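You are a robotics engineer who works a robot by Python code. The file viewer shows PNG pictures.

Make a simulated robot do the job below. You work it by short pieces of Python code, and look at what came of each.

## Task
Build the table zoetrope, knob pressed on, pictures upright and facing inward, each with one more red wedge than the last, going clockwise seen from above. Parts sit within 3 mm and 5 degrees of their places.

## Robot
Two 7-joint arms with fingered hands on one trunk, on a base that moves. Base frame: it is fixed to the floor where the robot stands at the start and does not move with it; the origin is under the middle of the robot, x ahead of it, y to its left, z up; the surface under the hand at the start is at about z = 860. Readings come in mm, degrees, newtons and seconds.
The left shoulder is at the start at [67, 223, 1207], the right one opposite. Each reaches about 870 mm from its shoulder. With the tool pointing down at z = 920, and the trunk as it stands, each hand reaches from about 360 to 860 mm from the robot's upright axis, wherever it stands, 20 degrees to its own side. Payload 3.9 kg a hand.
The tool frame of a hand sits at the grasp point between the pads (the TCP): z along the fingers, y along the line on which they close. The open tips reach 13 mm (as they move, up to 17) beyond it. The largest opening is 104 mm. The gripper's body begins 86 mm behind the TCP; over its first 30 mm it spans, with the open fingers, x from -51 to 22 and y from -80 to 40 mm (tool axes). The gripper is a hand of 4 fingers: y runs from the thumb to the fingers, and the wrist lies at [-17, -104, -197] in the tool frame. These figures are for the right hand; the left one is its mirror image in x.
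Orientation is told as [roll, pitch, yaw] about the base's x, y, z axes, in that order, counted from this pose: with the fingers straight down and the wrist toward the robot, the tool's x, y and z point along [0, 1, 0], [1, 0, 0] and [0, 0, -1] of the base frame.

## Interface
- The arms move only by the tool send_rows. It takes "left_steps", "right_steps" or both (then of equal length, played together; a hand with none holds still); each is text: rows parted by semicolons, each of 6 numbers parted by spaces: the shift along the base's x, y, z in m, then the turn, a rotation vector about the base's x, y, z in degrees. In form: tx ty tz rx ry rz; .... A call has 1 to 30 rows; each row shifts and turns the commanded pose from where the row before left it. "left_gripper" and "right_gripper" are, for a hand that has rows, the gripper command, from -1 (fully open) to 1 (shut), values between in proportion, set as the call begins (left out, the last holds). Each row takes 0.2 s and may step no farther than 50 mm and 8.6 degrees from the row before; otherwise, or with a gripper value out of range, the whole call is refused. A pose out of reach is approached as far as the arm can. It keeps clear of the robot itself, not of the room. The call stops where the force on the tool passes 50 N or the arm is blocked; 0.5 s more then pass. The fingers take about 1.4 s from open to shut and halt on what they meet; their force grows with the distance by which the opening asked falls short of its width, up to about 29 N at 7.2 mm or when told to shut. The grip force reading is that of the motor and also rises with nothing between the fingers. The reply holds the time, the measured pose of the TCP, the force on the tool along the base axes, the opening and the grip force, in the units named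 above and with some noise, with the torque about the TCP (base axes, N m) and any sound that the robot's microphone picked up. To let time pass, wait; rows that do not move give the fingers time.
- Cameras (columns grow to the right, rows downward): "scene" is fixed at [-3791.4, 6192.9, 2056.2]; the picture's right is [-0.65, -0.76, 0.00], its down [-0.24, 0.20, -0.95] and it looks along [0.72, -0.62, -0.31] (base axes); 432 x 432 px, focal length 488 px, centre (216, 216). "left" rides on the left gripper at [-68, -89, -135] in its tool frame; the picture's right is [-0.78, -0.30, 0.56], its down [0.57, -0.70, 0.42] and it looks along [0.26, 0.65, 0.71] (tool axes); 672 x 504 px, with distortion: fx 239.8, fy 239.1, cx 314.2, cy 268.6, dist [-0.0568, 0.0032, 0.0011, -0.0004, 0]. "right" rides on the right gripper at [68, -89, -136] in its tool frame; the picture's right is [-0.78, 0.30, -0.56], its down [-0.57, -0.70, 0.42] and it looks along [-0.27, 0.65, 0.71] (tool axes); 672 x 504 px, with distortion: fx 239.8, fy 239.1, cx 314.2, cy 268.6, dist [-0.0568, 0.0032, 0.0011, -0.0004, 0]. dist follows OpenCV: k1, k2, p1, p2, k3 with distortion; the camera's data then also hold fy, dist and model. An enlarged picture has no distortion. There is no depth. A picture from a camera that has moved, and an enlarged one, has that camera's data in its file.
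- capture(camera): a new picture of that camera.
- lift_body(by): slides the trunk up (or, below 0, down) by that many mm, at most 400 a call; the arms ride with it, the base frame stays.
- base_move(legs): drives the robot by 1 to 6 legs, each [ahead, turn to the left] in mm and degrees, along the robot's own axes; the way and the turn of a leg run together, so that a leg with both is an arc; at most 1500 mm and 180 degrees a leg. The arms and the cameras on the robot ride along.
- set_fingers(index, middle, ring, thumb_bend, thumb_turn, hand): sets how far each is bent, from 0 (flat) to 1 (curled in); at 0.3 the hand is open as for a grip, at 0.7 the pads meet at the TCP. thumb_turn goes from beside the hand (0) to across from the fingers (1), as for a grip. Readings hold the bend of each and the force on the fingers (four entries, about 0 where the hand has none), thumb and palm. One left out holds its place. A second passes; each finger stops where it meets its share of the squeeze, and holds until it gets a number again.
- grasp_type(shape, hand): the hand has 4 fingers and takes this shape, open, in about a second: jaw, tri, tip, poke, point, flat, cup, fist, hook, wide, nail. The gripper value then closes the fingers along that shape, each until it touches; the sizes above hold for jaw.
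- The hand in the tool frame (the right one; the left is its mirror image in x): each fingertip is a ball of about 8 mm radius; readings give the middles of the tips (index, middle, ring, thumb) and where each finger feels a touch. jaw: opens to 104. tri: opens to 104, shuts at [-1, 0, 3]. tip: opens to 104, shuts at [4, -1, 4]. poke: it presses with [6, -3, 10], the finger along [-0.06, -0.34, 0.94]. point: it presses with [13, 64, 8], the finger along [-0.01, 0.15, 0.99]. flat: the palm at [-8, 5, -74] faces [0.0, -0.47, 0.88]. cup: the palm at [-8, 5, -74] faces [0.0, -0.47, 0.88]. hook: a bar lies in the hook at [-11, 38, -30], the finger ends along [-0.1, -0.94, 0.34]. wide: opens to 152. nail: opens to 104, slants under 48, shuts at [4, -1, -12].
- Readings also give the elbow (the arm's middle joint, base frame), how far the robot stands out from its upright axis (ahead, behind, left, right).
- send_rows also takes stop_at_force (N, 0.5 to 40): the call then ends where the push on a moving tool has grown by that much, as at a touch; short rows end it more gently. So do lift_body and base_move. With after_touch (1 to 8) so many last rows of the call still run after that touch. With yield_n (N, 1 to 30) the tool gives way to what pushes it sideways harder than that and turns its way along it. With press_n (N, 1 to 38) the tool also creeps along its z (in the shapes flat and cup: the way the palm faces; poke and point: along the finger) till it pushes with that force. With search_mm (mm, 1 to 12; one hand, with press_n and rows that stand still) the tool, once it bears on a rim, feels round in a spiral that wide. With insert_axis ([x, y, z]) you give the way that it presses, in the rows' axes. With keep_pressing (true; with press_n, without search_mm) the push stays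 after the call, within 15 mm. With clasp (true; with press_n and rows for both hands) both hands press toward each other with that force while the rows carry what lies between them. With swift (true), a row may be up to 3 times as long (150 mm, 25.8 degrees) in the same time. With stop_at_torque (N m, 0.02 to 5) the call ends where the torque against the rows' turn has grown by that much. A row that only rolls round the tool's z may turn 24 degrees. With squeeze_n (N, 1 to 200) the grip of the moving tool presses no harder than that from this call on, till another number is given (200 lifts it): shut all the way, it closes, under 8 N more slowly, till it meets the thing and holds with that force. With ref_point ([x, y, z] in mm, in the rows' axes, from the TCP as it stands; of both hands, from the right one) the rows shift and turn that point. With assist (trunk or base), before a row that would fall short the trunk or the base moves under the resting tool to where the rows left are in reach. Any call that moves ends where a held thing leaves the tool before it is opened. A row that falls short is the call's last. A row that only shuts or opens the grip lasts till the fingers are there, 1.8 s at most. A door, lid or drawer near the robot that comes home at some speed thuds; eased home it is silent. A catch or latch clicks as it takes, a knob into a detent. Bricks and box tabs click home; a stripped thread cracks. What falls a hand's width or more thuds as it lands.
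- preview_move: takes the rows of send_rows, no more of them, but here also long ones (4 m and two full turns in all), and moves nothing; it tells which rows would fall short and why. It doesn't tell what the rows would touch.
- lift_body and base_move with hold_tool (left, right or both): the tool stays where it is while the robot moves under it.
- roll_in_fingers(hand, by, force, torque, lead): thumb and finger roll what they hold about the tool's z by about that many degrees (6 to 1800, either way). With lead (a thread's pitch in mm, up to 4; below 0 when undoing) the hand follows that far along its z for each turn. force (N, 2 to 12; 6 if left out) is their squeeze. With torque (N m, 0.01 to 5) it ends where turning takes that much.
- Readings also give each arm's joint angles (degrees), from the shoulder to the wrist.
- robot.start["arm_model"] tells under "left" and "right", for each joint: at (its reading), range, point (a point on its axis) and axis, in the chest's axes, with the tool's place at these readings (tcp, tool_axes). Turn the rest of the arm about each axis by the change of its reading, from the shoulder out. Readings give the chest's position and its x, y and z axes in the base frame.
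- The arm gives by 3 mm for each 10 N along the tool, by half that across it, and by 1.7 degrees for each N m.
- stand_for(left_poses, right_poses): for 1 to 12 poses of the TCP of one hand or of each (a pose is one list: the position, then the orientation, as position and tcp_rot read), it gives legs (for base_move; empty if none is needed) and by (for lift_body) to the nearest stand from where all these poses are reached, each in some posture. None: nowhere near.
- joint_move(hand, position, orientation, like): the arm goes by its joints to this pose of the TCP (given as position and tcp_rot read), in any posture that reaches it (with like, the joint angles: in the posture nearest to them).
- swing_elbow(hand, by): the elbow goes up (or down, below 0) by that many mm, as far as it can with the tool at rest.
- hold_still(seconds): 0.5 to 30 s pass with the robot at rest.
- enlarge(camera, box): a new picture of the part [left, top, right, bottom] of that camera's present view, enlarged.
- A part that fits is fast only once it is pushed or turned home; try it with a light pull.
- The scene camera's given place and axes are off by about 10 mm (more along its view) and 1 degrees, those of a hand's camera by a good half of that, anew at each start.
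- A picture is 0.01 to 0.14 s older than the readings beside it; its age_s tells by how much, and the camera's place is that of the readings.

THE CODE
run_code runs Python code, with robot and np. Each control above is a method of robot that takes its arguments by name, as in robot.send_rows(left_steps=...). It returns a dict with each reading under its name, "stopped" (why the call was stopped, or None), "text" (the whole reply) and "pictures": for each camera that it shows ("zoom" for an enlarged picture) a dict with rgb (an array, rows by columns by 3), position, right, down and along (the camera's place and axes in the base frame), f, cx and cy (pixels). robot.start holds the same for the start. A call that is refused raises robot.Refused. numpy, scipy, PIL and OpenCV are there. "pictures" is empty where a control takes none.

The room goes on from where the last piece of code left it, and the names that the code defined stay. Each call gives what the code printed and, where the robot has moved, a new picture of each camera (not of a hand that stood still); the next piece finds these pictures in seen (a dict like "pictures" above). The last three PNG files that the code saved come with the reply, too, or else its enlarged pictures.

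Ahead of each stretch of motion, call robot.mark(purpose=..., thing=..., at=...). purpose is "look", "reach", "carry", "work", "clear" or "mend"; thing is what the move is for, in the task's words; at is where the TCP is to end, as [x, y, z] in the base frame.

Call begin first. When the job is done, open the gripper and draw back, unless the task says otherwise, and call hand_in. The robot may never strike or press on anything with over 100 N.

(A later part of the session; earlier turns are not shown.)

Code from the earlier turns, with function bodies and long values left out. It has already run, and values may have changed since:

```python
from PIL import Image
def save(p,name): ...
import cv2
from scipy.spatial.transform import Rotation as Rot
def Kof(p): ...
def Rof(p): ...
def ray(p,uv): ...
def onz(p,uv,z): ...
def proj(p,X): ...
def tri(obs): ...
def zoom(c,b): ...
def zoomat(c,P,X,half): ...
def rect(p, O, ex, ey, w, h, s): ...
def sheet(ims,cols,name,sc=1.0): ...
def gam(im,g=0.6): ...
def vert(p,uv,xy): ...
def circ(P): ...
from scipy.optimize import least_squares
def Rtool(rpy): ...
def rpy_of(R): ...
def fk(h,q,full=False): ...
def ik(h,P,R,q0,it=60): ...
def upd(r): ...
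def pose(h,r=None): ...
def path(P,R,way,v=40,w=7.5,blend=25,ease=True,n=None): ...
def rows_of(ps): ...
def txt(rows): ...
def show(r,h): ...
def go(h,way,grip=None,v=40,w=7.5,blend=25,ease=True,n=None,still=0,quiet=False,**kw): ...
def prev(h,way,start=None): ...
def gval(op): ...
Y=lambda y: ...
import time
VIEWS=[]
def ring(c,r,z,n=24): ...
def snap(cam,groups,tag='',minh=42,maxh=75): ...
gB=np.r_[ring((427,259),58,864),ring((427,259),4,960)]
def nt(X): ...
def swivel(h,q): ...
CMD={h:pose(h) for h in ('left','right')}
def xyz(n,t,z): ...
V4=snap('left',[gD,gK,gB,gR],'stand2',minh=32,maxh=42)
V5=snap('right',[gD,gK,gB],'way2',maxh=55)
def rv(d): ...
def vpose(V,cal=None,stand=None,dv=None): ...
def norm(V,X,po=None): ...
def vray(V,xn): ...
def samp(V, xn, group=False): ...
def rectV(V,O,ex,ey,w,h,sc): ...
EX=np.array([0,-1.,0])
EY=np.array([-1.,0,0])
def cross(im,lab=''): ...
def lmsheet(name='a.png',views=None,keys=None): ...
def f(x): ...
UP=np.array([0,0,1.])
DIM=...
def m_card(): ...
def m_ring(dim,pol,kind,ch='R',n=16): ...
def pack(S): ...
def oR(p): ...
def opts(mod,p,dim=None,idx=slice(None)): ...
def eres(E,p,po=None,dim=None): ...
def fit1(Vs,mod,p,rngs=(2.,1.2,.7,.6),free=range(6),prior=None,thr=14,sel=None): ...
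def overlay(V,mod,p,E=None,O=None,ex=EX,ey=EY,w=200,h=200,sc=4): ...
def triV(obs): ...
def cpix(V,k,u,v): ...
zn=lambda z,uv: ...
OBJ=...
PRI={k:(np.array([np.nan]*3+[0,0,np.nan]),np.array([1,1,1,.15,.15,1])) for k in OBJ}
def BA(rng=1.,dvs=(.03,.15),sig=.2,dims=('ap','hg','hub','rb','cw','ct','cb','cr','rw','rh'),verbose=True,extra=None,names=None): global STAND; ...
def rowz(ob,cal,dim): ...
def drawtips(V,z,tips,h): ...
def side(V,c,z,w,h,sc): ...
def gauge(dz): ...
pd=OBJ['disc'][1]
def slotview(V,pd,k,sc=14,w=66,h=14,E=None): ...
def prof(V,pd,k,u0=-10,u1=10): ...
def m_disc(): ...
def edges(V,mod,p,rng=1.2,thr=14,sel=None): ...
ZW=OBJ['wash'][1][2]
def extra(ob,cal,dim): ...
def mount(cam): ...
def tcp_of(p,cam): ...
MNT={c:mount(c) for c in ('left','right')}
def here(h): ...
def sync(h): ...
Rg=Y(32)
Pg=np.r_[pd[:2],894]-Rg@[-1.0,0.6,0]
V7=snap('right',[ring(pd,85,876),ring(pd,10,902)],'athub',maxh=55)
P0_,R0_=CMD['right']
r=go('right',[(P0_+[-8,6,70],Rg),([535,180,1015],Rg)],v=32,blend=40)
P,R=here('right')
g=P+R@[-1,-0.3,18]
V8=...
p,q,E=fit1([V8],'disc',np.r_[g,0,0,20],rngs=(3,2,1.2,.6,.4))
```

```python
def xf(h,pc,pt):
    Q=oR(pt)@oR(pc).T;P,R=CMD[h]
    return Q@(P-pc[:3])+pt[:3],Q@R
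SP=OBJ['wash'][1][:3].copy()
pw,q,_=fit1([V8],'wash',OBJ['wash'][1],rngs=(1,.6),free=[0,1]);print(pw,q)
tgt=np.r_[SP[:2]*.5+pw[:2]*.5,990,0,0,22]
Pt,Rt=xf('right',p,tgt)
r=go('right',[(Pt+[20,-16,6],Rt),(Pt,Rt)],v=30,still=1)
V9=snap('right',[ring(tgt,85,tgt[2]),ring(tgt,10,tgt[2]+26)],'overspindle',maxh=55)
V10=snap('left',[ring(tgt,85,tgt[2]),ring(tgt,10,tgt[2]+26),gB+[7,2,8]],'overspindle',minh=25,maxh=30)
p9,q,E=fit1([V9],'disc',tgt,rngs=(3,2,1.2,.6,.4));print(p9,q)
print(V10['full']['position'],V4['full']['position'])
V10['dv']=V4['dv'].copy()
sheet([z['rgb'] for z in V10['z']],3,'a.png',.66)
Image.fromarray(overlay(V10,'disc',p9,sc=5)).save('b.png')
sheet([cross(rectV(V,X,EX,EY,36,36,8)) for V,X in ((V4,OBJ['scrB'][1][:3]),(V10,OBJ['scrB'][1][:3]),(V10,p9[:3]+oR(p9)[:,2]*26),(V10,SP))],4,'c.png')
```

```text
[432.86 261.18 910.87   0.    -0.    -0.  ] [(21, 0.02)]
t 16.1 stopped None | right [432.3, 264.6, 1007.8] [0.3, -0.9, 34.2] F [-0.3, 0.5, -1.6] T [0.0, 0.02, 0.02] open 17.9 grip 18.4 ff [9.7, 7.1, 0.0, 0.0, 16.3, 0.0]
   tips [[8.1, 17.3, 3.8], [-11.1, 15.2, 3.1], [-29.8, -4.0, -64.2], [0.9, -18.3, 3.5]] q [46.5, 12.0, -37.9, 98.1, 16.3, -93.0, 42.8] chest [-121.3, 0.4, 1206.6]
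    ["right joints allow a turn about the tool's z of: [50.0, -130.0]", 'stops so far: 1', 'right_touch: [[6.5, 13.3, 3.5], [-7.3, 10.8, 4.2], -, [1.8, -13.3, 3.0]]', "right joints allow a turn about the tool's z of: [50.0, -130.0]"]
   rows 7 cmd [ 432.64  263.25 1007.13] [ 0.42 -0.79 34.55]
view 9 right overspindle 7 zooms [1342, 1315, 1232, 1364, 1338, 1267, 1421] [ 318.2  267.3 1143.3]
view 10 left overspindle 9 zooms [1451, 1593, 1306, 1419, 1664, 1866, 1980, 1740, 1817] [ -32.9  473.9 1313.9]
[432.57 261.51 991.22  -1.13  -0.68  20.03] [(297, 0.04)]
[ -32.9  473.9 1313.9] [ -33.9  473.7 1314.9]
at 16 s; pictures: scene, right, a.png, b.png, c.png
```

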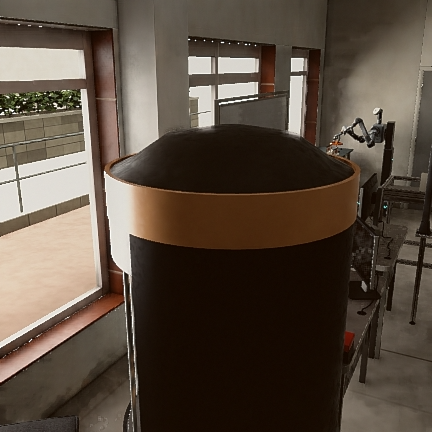

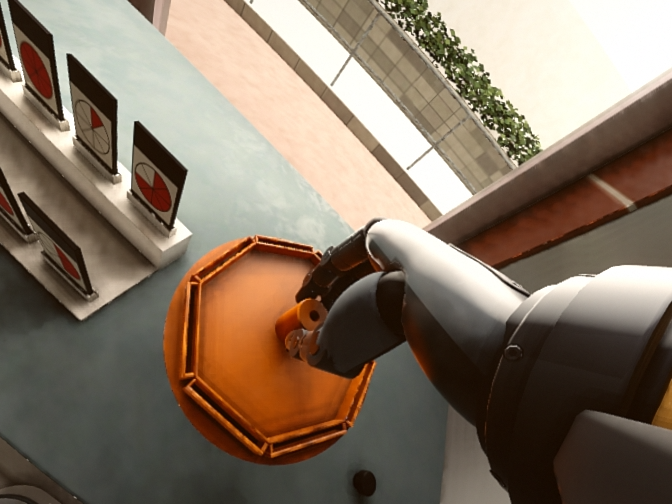

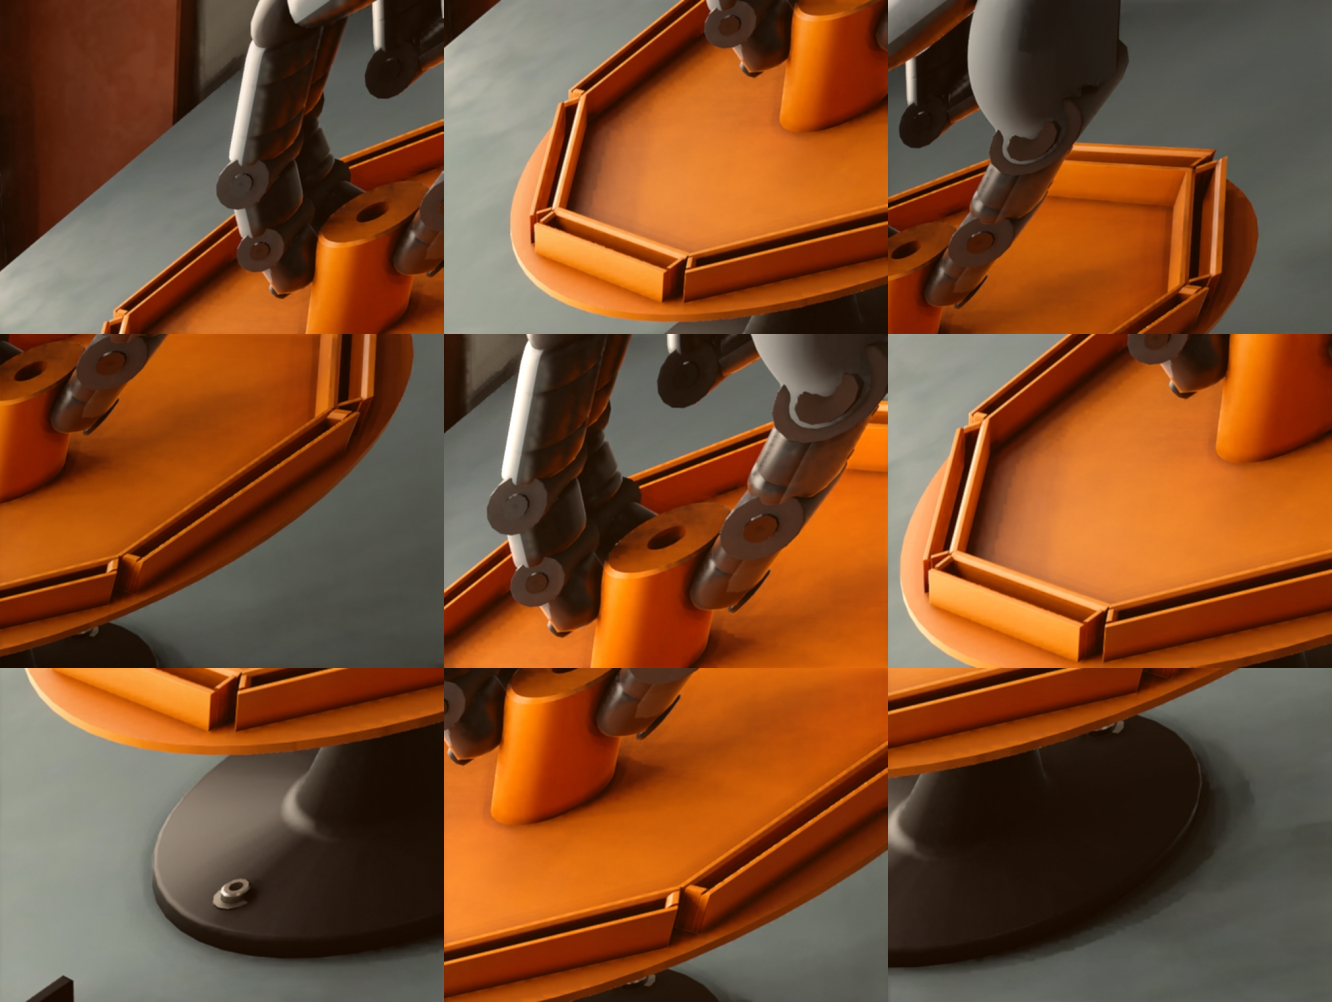

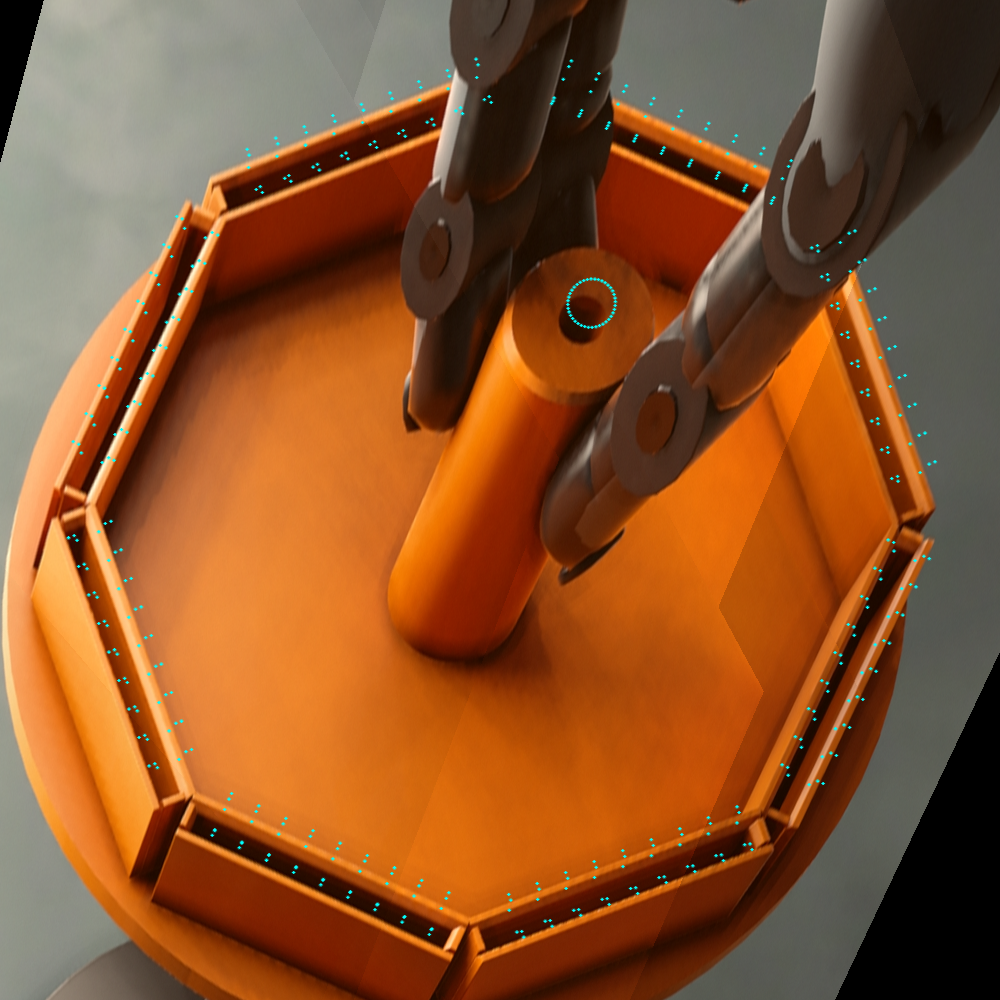

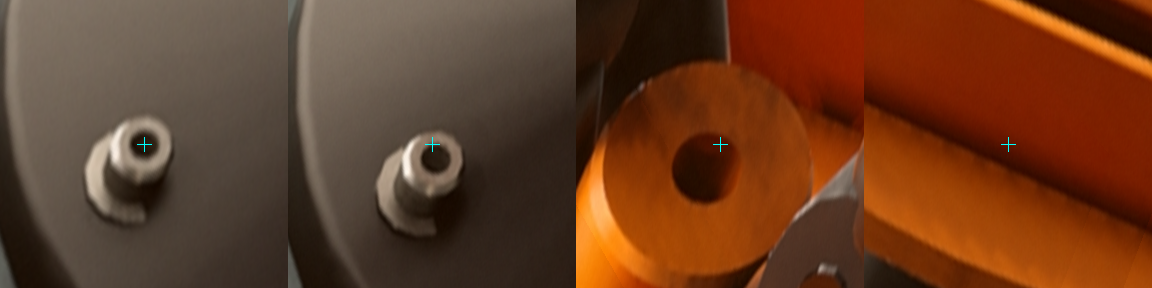

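```python
def more(V,groups,**kw):
    W=snap(V['cam'],groups,**kw);VIEWS.pop();V['z']+=W['z']
def cardpts(k):
    p=OBJ['c%d'%k][1];return np.array([p[:3]+oR(p)@[0,a,b] for a in(-28,28) for b in(-30,30)])
def locate(V,names,rngs=(2.5,1.2,.6,.4),pr=(.1,.6),sig=.15,verbose=True):
    dv=V.get('dv',np.zeros(6)).copy();V['dv']=dv;dv0=dv.copy()*0
    for rg in rngs:
        Es=[(k,edges(V,OBJ[k][0],OBJ[k][1],rg)) for k in names];Es=[(k,E) for k,E in Es if len(E['idx'])>7]
        c=max(.12,rg/5)
        def f(x):
            po=vpose(V,dv=x);e=np.concatenate([eres(E,OBJ[k][1],po) for k,E in Es]+[[]])
            return np.r_[np.sign(e)*c*np.sqrt(np.log1p((e/c)**2))/sig,(x-dv0)/([pr[0]]*3+[pr[1]]*3)]
        o=least_squares(f,V['dv']);V['dv']=o.x
    if verbose: print('locate',V['id'],V['dv'],[(k,len(E['idx']),round(float(np.median(abs(eres(E,OBJ[k][1])))*1.5),2)) for k,E in Es])
more(V9,[cardpts(k) for k in (6,1,8,4)],maxh=55)
more(V10,[cardpts(k) for k in (6,1,4,7,3,5)],minh=32)
print(norm(V4,OBJ['scrB'][1][:3]),V4['R0']-V10['R0'])
locate(V9,['c6','c1','c8','c4']);locate(V10,['c6','c1','c4','c7','c3','c5','scrB'])
print(vpose(V4)[0],vpose(V10)[0],Rot.from_matrix(vpose(V4)[1].T@vpose(V10)[1]).as_rotvec()*57.3)
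p9,q,E=fit1([V9],'disc',p9,rngs=(2,1.2,.6,.4));print(p9,q)
p10,q,E=fit1([V10],'disc',p9,rngs=(2,1.2,.6,.4));print(p10,q)
pb,q,E=fit1([V9,V10],'disc',p9,rngs=(1.2,.6,.4));print(pb,q)
Image.fromarray(overlay(V10,'disc',p9,sc=5)).save('b.png')
```

```text
view 11 right  7 zooms [1255, 1299, 1048, 1137, 901, 995, 862] [ 318.2  267.3 1143.3]
view 11 left  6 zooms [1593, 1748, 1616, 1778, 1854, 1869] [ -32.9  473.9 1313.9]
[ 0.88 -0.53] [[ 0.  0. -0.]
 [ 0. -0. -0.]
 [ 0.  0.  0.]]
locate 9 [-0.09 -0.09 -0.08 -0.15  1.35 -0.59] [('c6', 84, 0.09), ('c1', 84, 0.06), ('c8', 84, 0.06)]
locate 10 [ 0.02 -0.01  0.11 -0.16 -0.78  1.07] [('c6', 84, 0.06), ('c1', 84, 0.09), ('c4', 84, 0.09), ('c7', 84, 0.09), ('c3', 84, 0.04), ('c5', 84, 0.04), ('scrB', 16, 0.18)]
[ -31.24  478.68 1320.38] [ -30.36  478.28 1320.57] [-0.   -0.09 -0.05]
[432.68 262.43 990.82  -1.25  -0.73  19.95] [(298, 0.04)]
[432.77 262.69 990.59  -1.17  -0.71  20.02] [(261, 0.052)]
[432.82 262.58 990.56  -1.22  -0.72  19.96] [(301, 0.124), (260, 0.073)]
at 16 s; pictures: b.png
```

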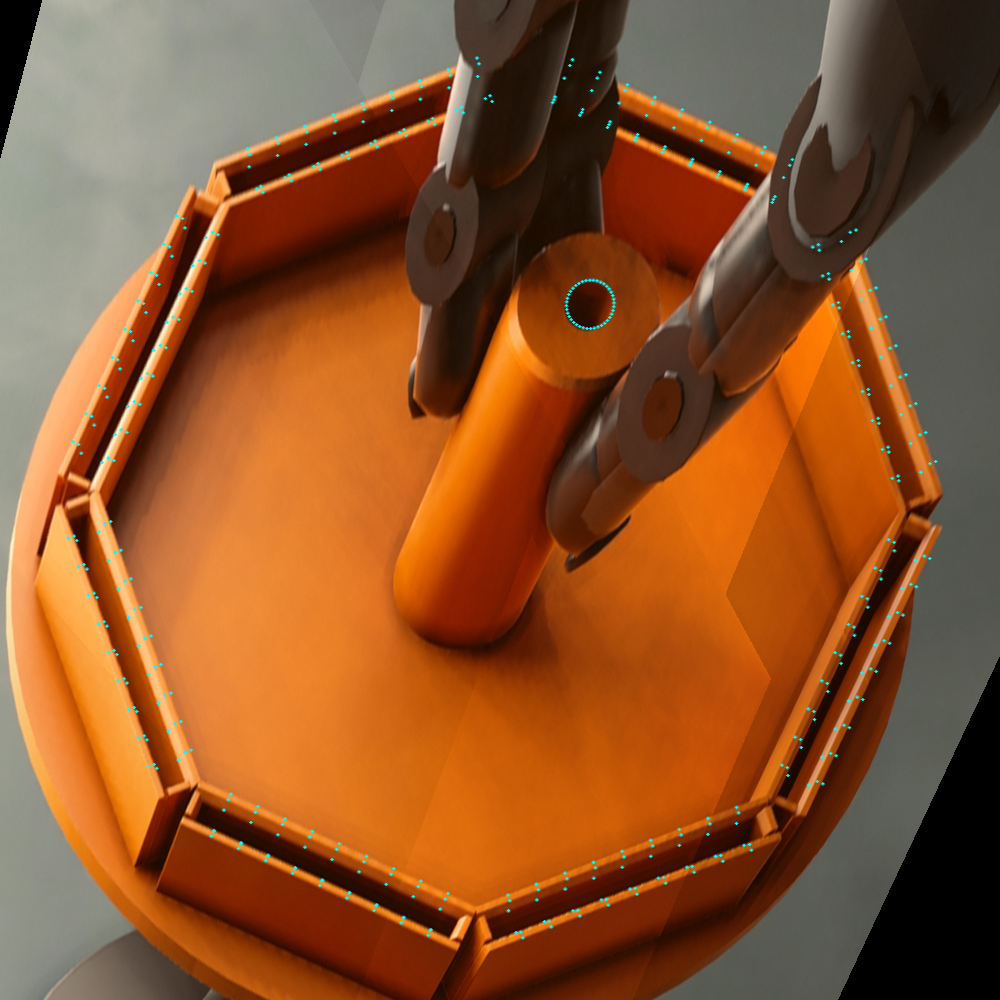

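```python
import re
OBJ['disc'][2].append(7)
OBJ['disc9']=('disc',pb.copy(),[9,10]);PRI['disc9']=(np.full(6,np.nan),np.ones(6))
for k in ('c6','c1','c8'):OBJ[k][2].extend([9,10])
for k in ('c4','c7','c3','c5','scrB'):OBJ[k][2].append(10)
for k in ('wash','scrA','scrB'):OBJ[k][2].append(8)
V7['dv']=np.array([0,0,0,-1.06,.5,.2]);locate(V7,['disc']);locate(V8,['wash','scrA','scrB'],rngs=(1.2,.6))
def extra(ob,cal,dim):
    out=rowz(ob,cal,dim)+[(ob['wash'][2]-ZW)/.05]
    return out
DM=('ap','hub','rb','cw','ct','cb','cr','rw','rh')
t0=time.time()
BA(.5,dvs=(.08,.5),dims=DM,verbose=False,extra=extra);Es=BA(.4,dvs=(.08,.5),dims=DM,extra=extra);print(time.time()-t0)
MNT={c:mount(c) for c in ('left','right')}
```

```text
locate 7 [ 0.03  0.08 -0.06 -0.8   0.55  0.36] [('disc', 317, 0.04)]
locate 8 [-0.05 -0.08  0.05  0.29  0.53 -0.33] [('wash', 21, 0.04), ('scrA', 16, 0.05), ('scrB', 16, 0.07)]
cal [-0.18 -0.01  0.25 -6.   -2.25 -1.57 -0.06 -0.19 -0.02  7.7  -3.66 -9.24  0.24  0.29 -0.03] 
 sd [0.09 0.08 0.09 0.94 0.83 0.9  0.07 0.07 0.08 0.63 0.64 0.52 0.37 0.39 0.04]
{'ap': 77.97, 'hg': 2.3, 'hub': 25.99, 'rb': 4.34, 'rd': 91.0, 'zd': -10.0, 'cw': 26.07, 'ct': 28.13, 'cb': 28.16, 'cr': 23.41, 'rw': 8.96, 'rs': 4.0, 'rh': 1.88}
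disc [652.34  82.81 876.78  -0.02  -0.02  20.12] sd [0.77 0.85 0.28] [(0, 397, 0.04), (1, 285, 0.14), (2, 393, 0.04), (3, 159, 0.05), (5, 242, 0.04), (6, 368, 0.05), (7, 317, 0.04)]
wash [432.15 260.91 910.87   0.    -0.     0.  ] sd [0.79 0.72 0.05] [(1, 16, 0.04), (2, 15, 0.04), (3, 21, 0.05), (4, 9, 0.16), (5, 18, 0.04), (8, 21, 0.02)]
scrA [449.47 218.35 874.99   0.     0.    -0.  ] sd [0.77 0.73 0.17] [(0, 16, 0.05), (1, 16, 0.09), (2, 16, 0.03), (3, 16, 0.05), (4, 16, 0.1), (5, 16, 0.05), (8, 16, 0.05)]
scrB [414.82 303.44 875.     0.     0.    -0.  ] sd [0.83 0.74 0.18] [(1, 16, 0.1), (3, 16, 0.05), (4, 16, 0.15), (5, 16, 0.05), (10, 16, 0.07), (8, 16, 0.05)]
c6 [385.38 435.98 951.92   0.04  -0.07  22.13] sd [0.94 0.77 0.22] [(4, 84, 0.09), (3, 84, 0.03), (1, 84, 0.03), (9, 84, 0.07), (10, 84, 0.04)]
c1 [355.24 510.   951.87  -0.    -0.07  22.14] sd [1.03 0.8  0.26] [(4, 82, 0.08), (3, 82, 0.04), (1, 84, 0.03), (9, 84, 0.05), (10, 84, 0.04)]
c8 [325.11 584.   951.94   0.04  -0.08  22.1 ] sd [1.13 0.85 0.29] [(4, 84, 0.1), (3, 84, 0.05), (9, 84, 0.04), (10, 81, 0.04)]
c3 [294.95 658.01 952.02   0.01  -0.05  22.17] sd [1.23 0.9  0.33] [(4, 84, 0.07), (3, 80, 0.06), (1, 84, 0.03), (10, 84, 0.04)]
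c4 [306.58 404.05 912.11   0.05   0.01  22.01] sd [0.96 0.77 0.43] [(4, 84, 0.07), (10, 84, 0.04)]
c7 [276.51 478.01 912.12   0.09  -0.05  22.27] sd [1.03 0.8  0.43] [(4, 84, 0.07), (10, 84, 0.04)]
c2 [246.31 551.9  912.16   0.03   0.14  22.18] sd [1.12 0.86 0.44] [(4, 84, 0.05)]
c5 [216.2  625.92 912.16   0.03   0.01  22.21] sd [1.22 0.92 0.43] [(4, 84, 0.07), (10, 84, 0.03)]
disc9 [431.45 262.26 990.71  -1.21  -0.76  20.12] sd [0.77 0.71 0.21] [(9, 299, 0.04), (10, 268, 0.06)]
0 [-0.02 -0.05 -0.03 -0.2  -0.29  0.06]
1 [ 0.02 -0.02  0.02  0.43  0.49  0.2 ]
2 [ 0.01 -0.01  0.05  0.    0.1  -0.04]
3 [ 0.01  0.05 -0.08 -0.27  0.08  0.55]
4 [-0.04  0.01 -0.07 -0.05 -0.04 -0.65]
5 [ 0.02  0.04  0.02  0.55 -0.21 -0.49]
6 [-0.07  0.02  0.1  -0.11 -0.19  0.53]
7 [ 0.03  0.06 -0.04 -0.63  0.19  0.62]
8 [-0.04 -0.05  0.03  0.37 -0.08 -0.18]
9 [ 0.01 -0.03 -0.05  0.06  0.46 -0.8 ]
10 [ 0.01 -0.01  0.06 -0.14 -0.51  0.56]
40.78289794921875
at 16 s; pictures: none, as the robot has not moved
```

```python
SP=OBJ['wash'][1][:3].copy();pc=OBJ['disc9'][1].copy();del OBJ['disc9']
tgt=np.r_[SP[:2],983,0,0,20.1]
r=go('right',[xf('right',pc,tgt)],n=2,still=1)
def look_disc(guess):
    Vr=snap('right',[ring(guess,85,guess[2]),ring(guess,10,guess[2]+26)]+[cardpts(k) for k in (6,1,8)],'d',maxh=55)
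    Vl=snap('left',[ring(guess,85,guess[2]),ring(guess,10,guess[2]+26),ring(OBJ['scrB'][1],5,875)]+[cardpts(k) for k in (6,4,3,5)],'d',minh=28,maxh=36)
    locate(Vr,['c6','c1','c8']);locate(Vl,['c6','c4','c3','c5','scrB'])
    a,q,E=fit1([Vr],'disc',guess,rngs=(3,2,1.2,.6,.4));print(a,q)
    b,q,E=fit1([Vl],'disc',a,rngs=(1.2,.6,.4));print(b,q)
    return (a+b)/2,Vr,Vl
pc,Vr,Vl=look_disc(tgt)
print('bore mouth off spindle',(pc[:3]-16*oR(pc)[:,2])-(SP+UP*53.3))
```

```text
t 17.0 stopped None | right [432.1, 260.8, 999.3] [1.6, -0.3, 34.3] F [0.2, 0.9, -1.5] T [0.02, 0.04, -0.02] open 18.1 grip 17.5 ff [10.0, 7.0, 0.1, 0.0, 16.6, 0.0]
   tips [[8.1, 17.3, 3.8], [-11.1, 15.2, 3.1], [-29.8, -4.0, -64.2], [0.9, -18.3, 3.5]] q [45.2, 12.3, -37.3, 98.2, 16.9, -91.8, 42.6] chest [-121.3, 0.3, 1206.6]
    ["right joints allow a turn about the tool's z of: [50.0, -130.0]", 'stops so far: 1', 'right_touch: [[7.0, 12.6, 3.2], [-8.3, 11.2, 2.0], -, [1.8, -12.9, 2.9]]', "right joints allow a turn about the tool's z of: [50.0, -130.0]"]
   rows 3 cmd [433.66 261.65 999.4 ] [ 1.78 -0.36 34.52]
view 11 right d 13 zooms [1326, 1301, 1214, 1360, 1323, 1251, 1423, 1239, 1291, 1030, 1124, 901, 991] [ 322.2  263.7 1136.5]
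view 12 left d 10 zooms [1465, 1629, 1318, 1428, 1498, 1792, 1572, 1596, 2098, 2140] [ -32.9  473.8 1313.9]
locate 11 [ 0.    0.06  0.03  0.25 -0.63  0.02] [('c6', 84, 0.06), ('c1', 84, 0.05), ('c8', 84, 0.04)]
locate 12 [ 0.02 -0.01  0.06  0.02 -0.58  0.62] [('c6', 84, 0.04), ('c4', 84, 0.08), ('c3', 84, 0.08), ('c5', 84, 0.04), ('scrB', 16, 0.05)]
[432.51 259.55 982.52  -0.15   0.13  20.15] [(296, 0.044)]
[432.64 259.67 982.22  -0.16   0.1   20.18] [(249, 0.055)]
bore mouth off spindle [ 0.41 -1.35  2.2 ]
at 17 s; pictures: scene, right, 182_zoom.png, 183_zoom.png, 184_zoom.png
```

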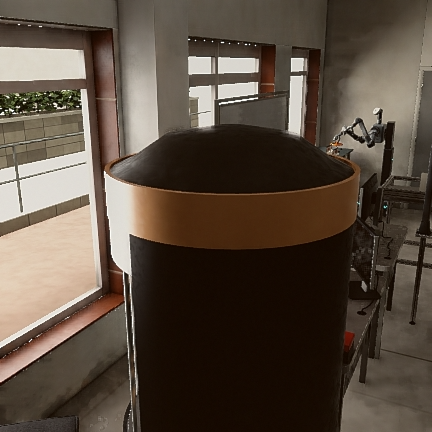

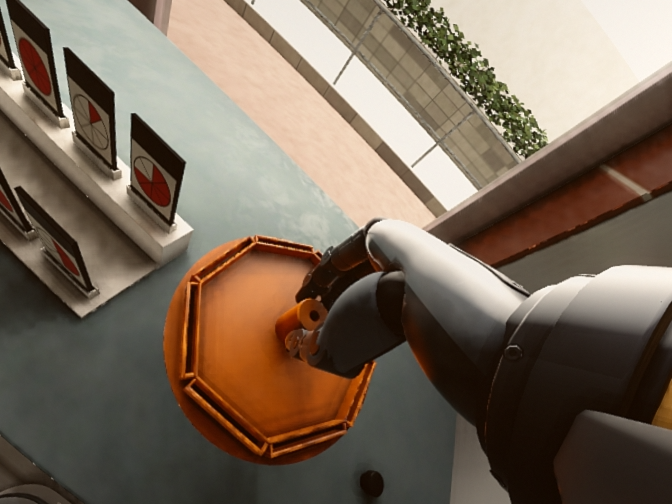

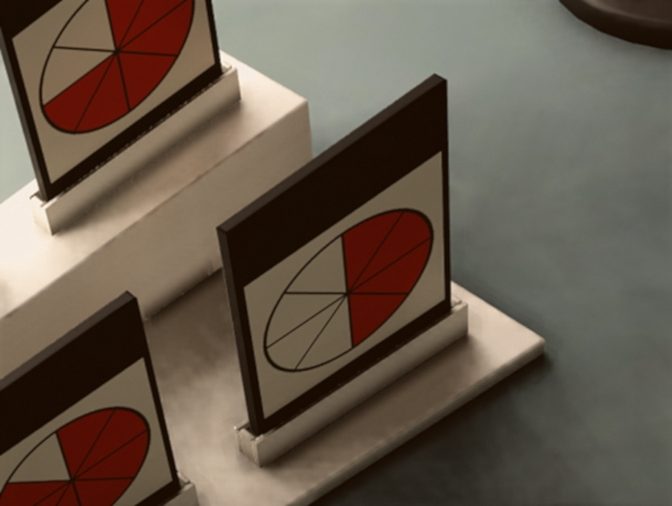

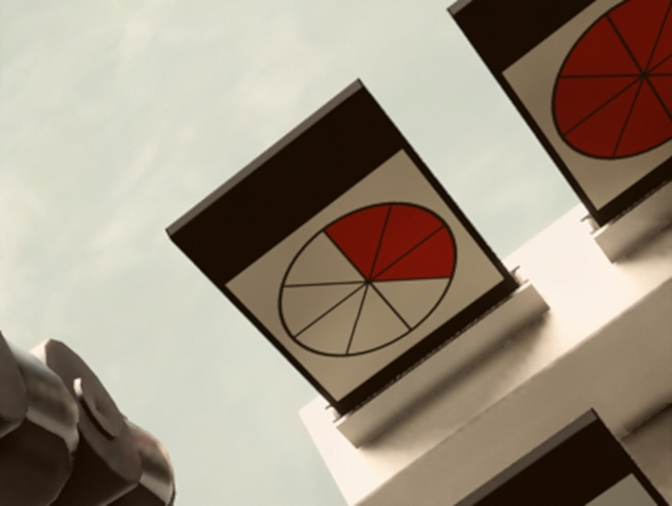

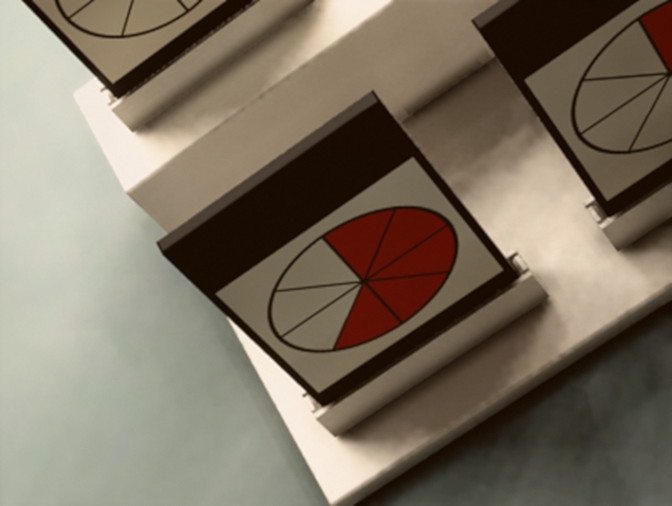

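```python
P,R=CMD['right'];P1=P+[-.3,1.0,0]
rows=[np.r_[-.0003,.001,0,0,0,0],np.zeros(6)]+[np.r_[0,0,-.003,0,0,0]]*4+[np.r_[0,0,-.005,0,0,0]]*8+[np.r_[0,0,-.002,0,0,0]]*4
r=upd(robot.send_rows(right_steps=txt(rows),stop_at_force=6));show(r,'right')
CMD['right']=pose('right') if r['stopped'] else (P1+[0,0,-60],R)
```

```text
t 21.0 stopped None | right [432.1, 262.7, 943.3] [1.5, -0.6, 34.3] F [0.6, -0.4, 3.3] T [0.0, -0.03, -0.02] open 19.0 grip 18.2 ff [10.7, 7.8, 0.0, 0.0, 17.6, 0.1]
   tips [[8.1, 17.3, 3.8], [-11.1, 15.2, 3.1], [-29.8, -4.0, -64.2], [-0.3, -18.9, 1.0]] q [40.5, 13.0, -41.3, 95.6, 13.9, -84.3, 43.9] chest [-121.4, -0.1, 1206.7]
    ["right joints allow a turn about the tool's z of: [70.0, -120.0]", 'stops so far: 1', 'right_touch: [[6.8, 12.8, 4.1], [-8.1, 11.8, 4.3], -, [0.5, -12.8, 1.9]]', "right joints allow a turn about the tool's z of: [70.0, -120.0]"]
at 21 s; pictures: scene, right
```

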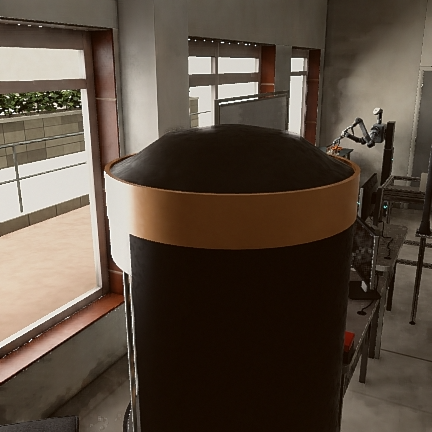

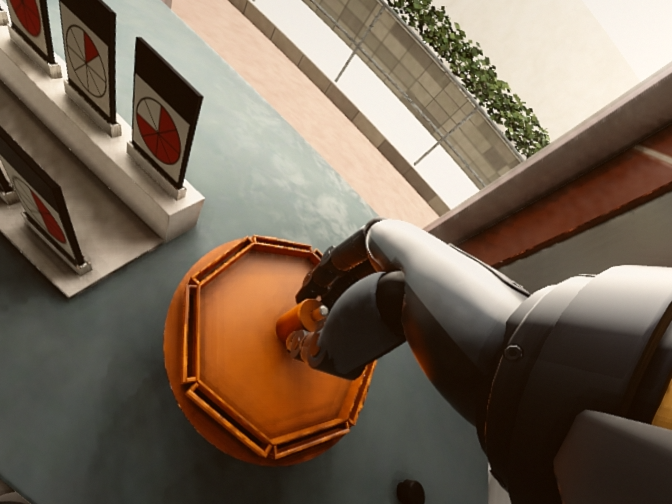

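```python
pc,Vr,Vl=look_disc(np.r_[SP[:2],927,0,0,20.1])
ok=abs(pc[2]-926.9)<1
print('seated',ok)
if ok:
    robot.mark(purpose='clear',thing='drum plate',at=[432,262,995])
    sync('right');P,R=CMD['right']
    r=upd(robot.send_rows(right_steps='0 0 0 0 0 0',right_gripper=gval(50)));show(r,'right')
    robot.mark(purpose='reach',thing='knob',at=[490,49,880])
    Rk=Y(17)
    r=go('right',[(P+[0,0,58],R),([480,85,990],Y(20)),([490,49,925],Rk)],v=35,blend=35)
    print(nt(r['right_elbow']))
    Vk=snap('right',[ring((490,49),16,875),ring(pc,85,927),ring(pc,5,960)],'overknob',maxh=55)
    Vkl=snap('left',[ring((490,49),16,875),ring(pc,85,927),ring(pc,5,960),cardpts(6),cardpts(4),cardpts(5),cardpts(3)],'overknob',minh=24,maxh=36)
    sheet([gam(Vk['z'][0]['rgb']),gam(Vkl['z'][0]['rgb'])],2,'a.png')
```

```text
view 13 right d 11 zooms [1330, 1299, 1201, 1352, 1320, 1234, 1421, 1128, 1266, 778, 901] [ 320.8  265.3 1079.5]
view 14 left d 10 zooms [1651, 1780, 1502, 1570, 1612, 1770, 1572, 1616, 2098, 2140] [ -33.5  473.3 1314.1]
locate 13 [-0.02  0.08 -0.04  0.63 -0.93  0.47] [('c6', 84, 0.07), ('c1', 84, 0.06), ('c8', 44, 0.04)]
locate 14 [ 0.03 -0.01  0.07 -0.03 -0.74  0.53] [('c6', 84, 0.05), ('c4', 84, 0.08), ('c3', 84, 0.07), ('c5', 84, 0.04)]
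[431.96 260.87 926.99   0.05   0.06  21.7 ] [(288, 0.06)]
[432.36 260.93 926.58   0.01   0.02  21.66] [(238, 0.063)]
seated True
t 23.4 stopped None | right [432.3, 263.1, 943.5] [1.5, -0.5, 34.3] F [0.6, -0.5, -0.5] T [-0.04, 0.02, -0.01] open 49.5 grip 0.1 ff [0.0, 0.0, 0.1, 0.0, 0.0, 0.1]
   tips [[9.2, 33.2, 4.0], [-10.8, 32.4, 2.8], [-29.6, -6.9, -54.7], [-0.4, -34.5, 2.9]] q [40.6, 13.0, -41.2, 95.6, 13.9, -84.5, 43.9] chest [-120.9, 0.3, 1206.7]
    ["right joints allow a turn about the tool's z of: [70.0, -120.0]", 'stops so far: 1', 'right_mean force: [0.06, -0.07, 0.01]', "right joints allow a turn about the tool's z of: [70.0, -120.0]"]
t 26.4 stopped None | right [490.1, 48.5, 919.7] [0.1, 0.0, 17.1] F [-1.5, 0.4, 0.5] T [0.05, -0.01, 0.01] open 49.6 grip 0.0 ff [0.0, 0.0, 0.0, 0.0, 0.0, 0.0]
   tips [[9.2, 33.2, 4.0], [-10.8, 32.4, 2.8], [-29.6, -7.5, -55.1], [-0.4, -34.5, 2.9]] q [19.3, 29.3, -24.6, 113.6, 12.4, -87.0, 41.8] chest [-120.9, 0.2, 1206.7]
    ["right joints allow a turn about the tool's z of: [70.0, -230.0]", 'stops so far: 1', "right joints allow a turn about the tool's z of: [70.0, -230.0]"]
   rows 10 cmd [490.  49. 925.] [ 0.  0. 17.]
[  87.32 -301.36  970.6 ]
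view 15 right overknob 6 zooms [1410, 703, 810, 775, 923, 901] [ 385.6   86.2 1054.9]
view 16 left overknob 10 zooms [1430, 1680, 1817, 1520, 1593, 1866, 1572, 1596, 2216, 2098] [ -33.1  473.6 1314. ]
at 26 s; pictures: scene, right, a.png
```

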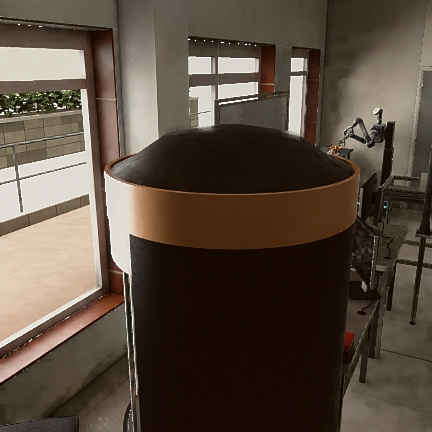

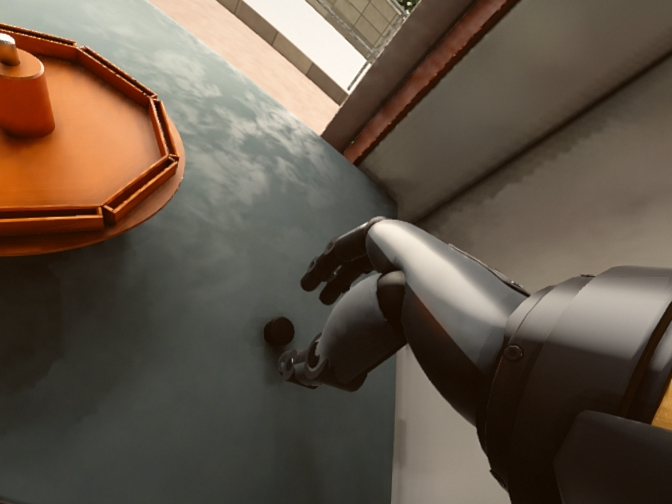

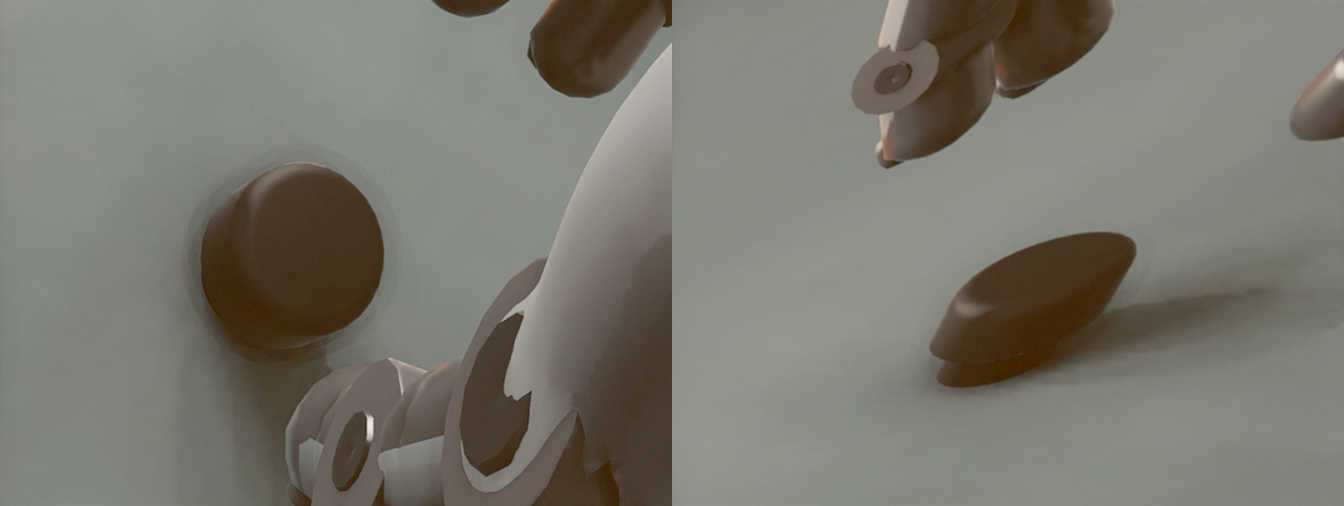

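```python
sync('right')
locate(Vkl,['c6','c4','c3','c5'])
pd2,q,E=fit1([Vkl],'disc',pc,rngs=(2,1.2,.6,.4));print(pd2,q)
OBJ['dsc']=('disc',pd2,[]);locate(Vk,['dsc']);del OBJ['dsc']
KP=[(0,22.),(10.5,22.),(12.3,21.2),(13,19.5),(13,10),(8.7,10),(8.7,0)]
def knobdraw(V,c,w=44,h=50,sc=9,prof=None,ax=UP,g=True):
    o,R=vpose(V);c=np.array(c,float);m=c+ax*11;d=(m-o)/np.linalg.norm(m-o);ex=np.cross(d,UP);ex/=np.linalg.norm(ex);ey=np.cross(d,ex)
    im=rectV(V,m,ex,ey,w,h,sc);im=gam(im,.55) if g else im
    a=np.cross(ax,[1,0,0]);a/=np.linalg.norm(a);b=np.cross(ax,a)
    for rr,zz in (prof or KP)[1:]:
        for t in np.linspace(0,2*np.pi,36,endpoint=False):
            X=c+ax*zz+rr*(a*np.cos(t)+b*np.sin(t));v=X-o;X=o+v*((m-o)@d)/(v@d)
            cv2.circle(im,(int((((X-m)@ex+w/2)*sc-.5)*16),int((((X-m)@ey+h/2)*sc-.5)*16)),10,(0,255,255),-1,cv2.LINE_AA,4)
    cv2.putText(im,str(V['id']),(3,14),0,.5,(255,255,0),1);return im
kc=np.array([490.2,48.8,860.8])
sheet([knobdraw(V,kc) for V in (VIEWS[0],VIEWS[1],VIEWS[2],V4,Vk,Vkl)],3,'a.png')
```

```text
locate 16 [ 0.02  0.01  0.06 -0.02 -0.69  0.75] [('c6', 84, 0.04), ('c4', 84, 0.07), ('c3', 84, 0.07), ('c5', 84, 0.03)]
[432.22 261.27 926.66  -0.02   0.02  21.82] [(264, 0.068)]
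locate 15 [ 0.02  0.05 -0.07  0.59 -0.44  1.  ] [('dsc', 148, 0.04)]
at 26 s; pictures: a.png
```

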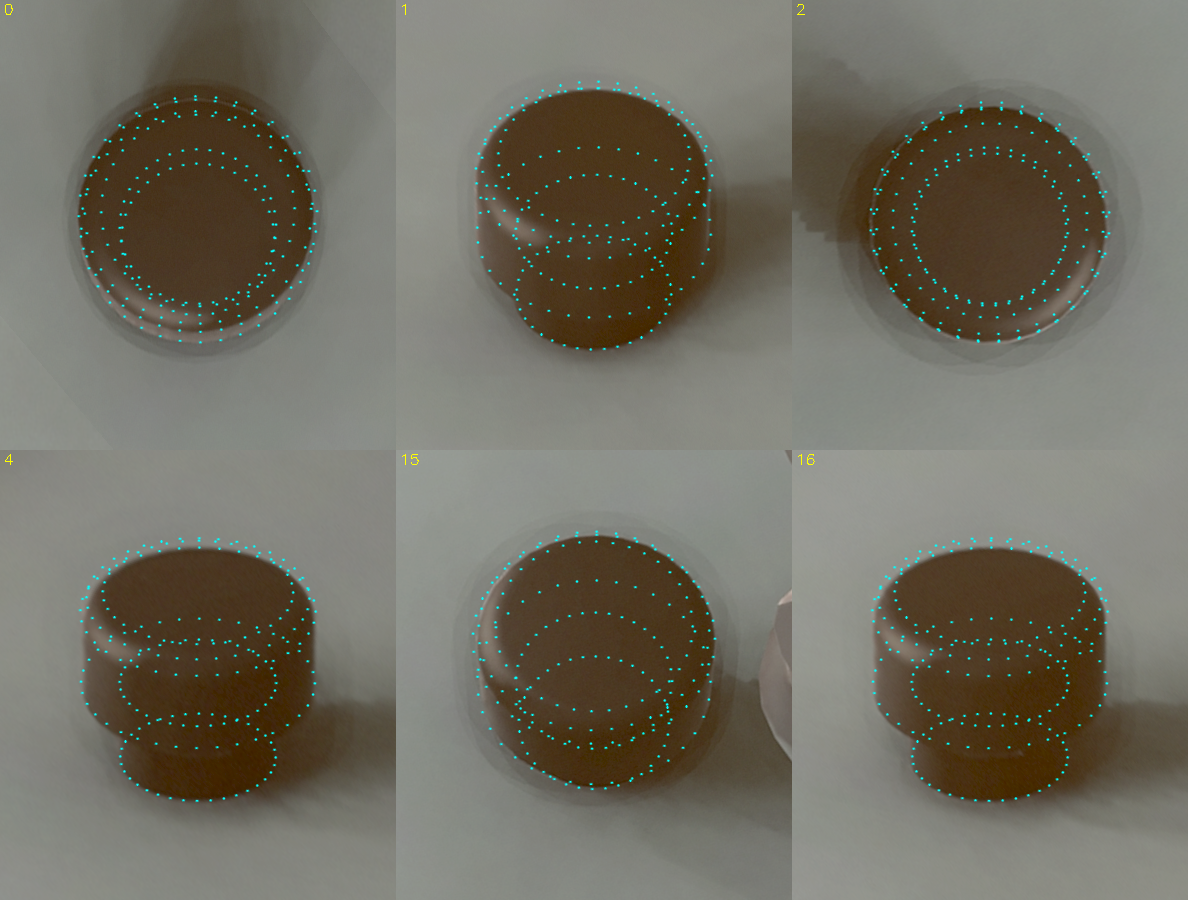

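```python
KP=[(0,21.),(10.5,21.),(12.3,20.2),(13,18.5),(13,9),(8.7,9),(8.7,0)]
kc=np.array([490.0,48.9,860.8])
def tcpV(V):
    P,R=tcp_of(V['full'],V['cam']);dv=V.get('dv',np.zeros(6));Q=rv(dv[:3]);c=V['full']['position']
    return Q@(P-c)+c+dv[3:],Q@R
P,R=tcpV(Vk);print(P,rpy_of(R),CMD['right'][0])
CMD['right']=(P,CMD['right'][1])
Pg=np.r_[kc[:2],878.8]-Rk@[-1.3,-.3,0]
r=go('right',[(Pg,Rk)],grip=gval(40),v=18);print(nt(r['right_elbow']))
r=upd(robot.send_rows(right_steps='0 0 0 0 0 0',right_gripper=1,squeeze_n=20));show(r,'right')
Vk2=snap('right',[ring(kc,16,875)],'knobgrip',minh=36);Vk2l=snap('left',[ring(kc,16,875),cardpts(6),cardpts(4),cardpts(5),cardpts(3)],'knobgrip',minh=24,maxh=36)
locate(Vk2l,['c6','c4','c3','c5'])
sheet([knobdraw(V,kc,w=70,h=70) for V in (Vk2,Vk2l)],2,'a.png')
```

```text
[491.88  47.44 920.59] [ 0.11  0.02 17.19] [491.46  47.96 919.71]
t 27.7 stopped None | right [487.8, 51.9, 879.9] [0.1, 0.0, 16.7] F [-0.6, -0.3, 0.0] T [0.02, 0.0, 0.01] open 37.8 grip 0.1 ff [0.1, 0.1, 0.0, 0.1, 0.1, 0.0]
   tips [[8.9, 28.3, 3.8], [-11.2, 27.9, 4.5], [-29.6, -7.5, -55.1], [0.3, -28.0, 2.9]] q [16.6, 28.3, -27.1, 110.2, 9.0, -81.6, 43.2] chest [-120.9, 0.2, 1206.7]
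    ["right joints allow a turn about the tool's z of: [80.0, -220.0]", 'stops so far: 1', "right joints allow a turn about the tool's z of: [80.0, -220.0]"]
   rows 4 cmd [489.91  50.23 878.8 ] [ 0.  0. 17.]
[  69.72 -294.72  967.3 ]
t 29.0 stopped None | right [487.7, 51.9, 880.1] [0.1, 0.0, 16.7] F [-0.4, 1.2, -0.1] T [0.0, -0.02, 0.0] open 15.8 grip 14.9 ff [4.1, 3.1, 0.0, 0.1, 7.1, 0.0]
   tips [[8.4, 12.7, 5.0], [-11.1, 15.3, 3.7], [-29.5, -6.5, -55.5], [0.4, -19.3, 3.1]] q [16.6, 28.3, -27.0, 110.2, 9.1, -81.6, 43.2] chest [-120.9, 0.2, 1206.7]
    ["right joints allow a turn about the tool's z of: [80.0, -220.0]", 'stops so far: 1', 'right_mean force: [0.13, 0.16, 0.26]', 'right_touch: [[4.6, 9.0, 5.0], [-8.7, 9.9, 5.3], -, [-1.5, -13.1, 4.4]]', "right joints allow a turn about the tool's z of: [80.0, -220.0]"]
view 17 right knobgrip 1 zooms [1661] [ 383.5   90.8 1015. ]
view 18 left knobgrip 5 zooms [1430, 1572, 1596, 2216, 2098] [ -33.   473.6 1314. ]
locate 18 [ 0.02  0.01  0.06 -0.06 -0.65  0.75] [('c6', 84, 0.04), ('c4', 84, 0.08), ('c3', 84, 0.07), ('c5', 84, 0.04)]
at 29 s; pictures: scene, right, a.png
```

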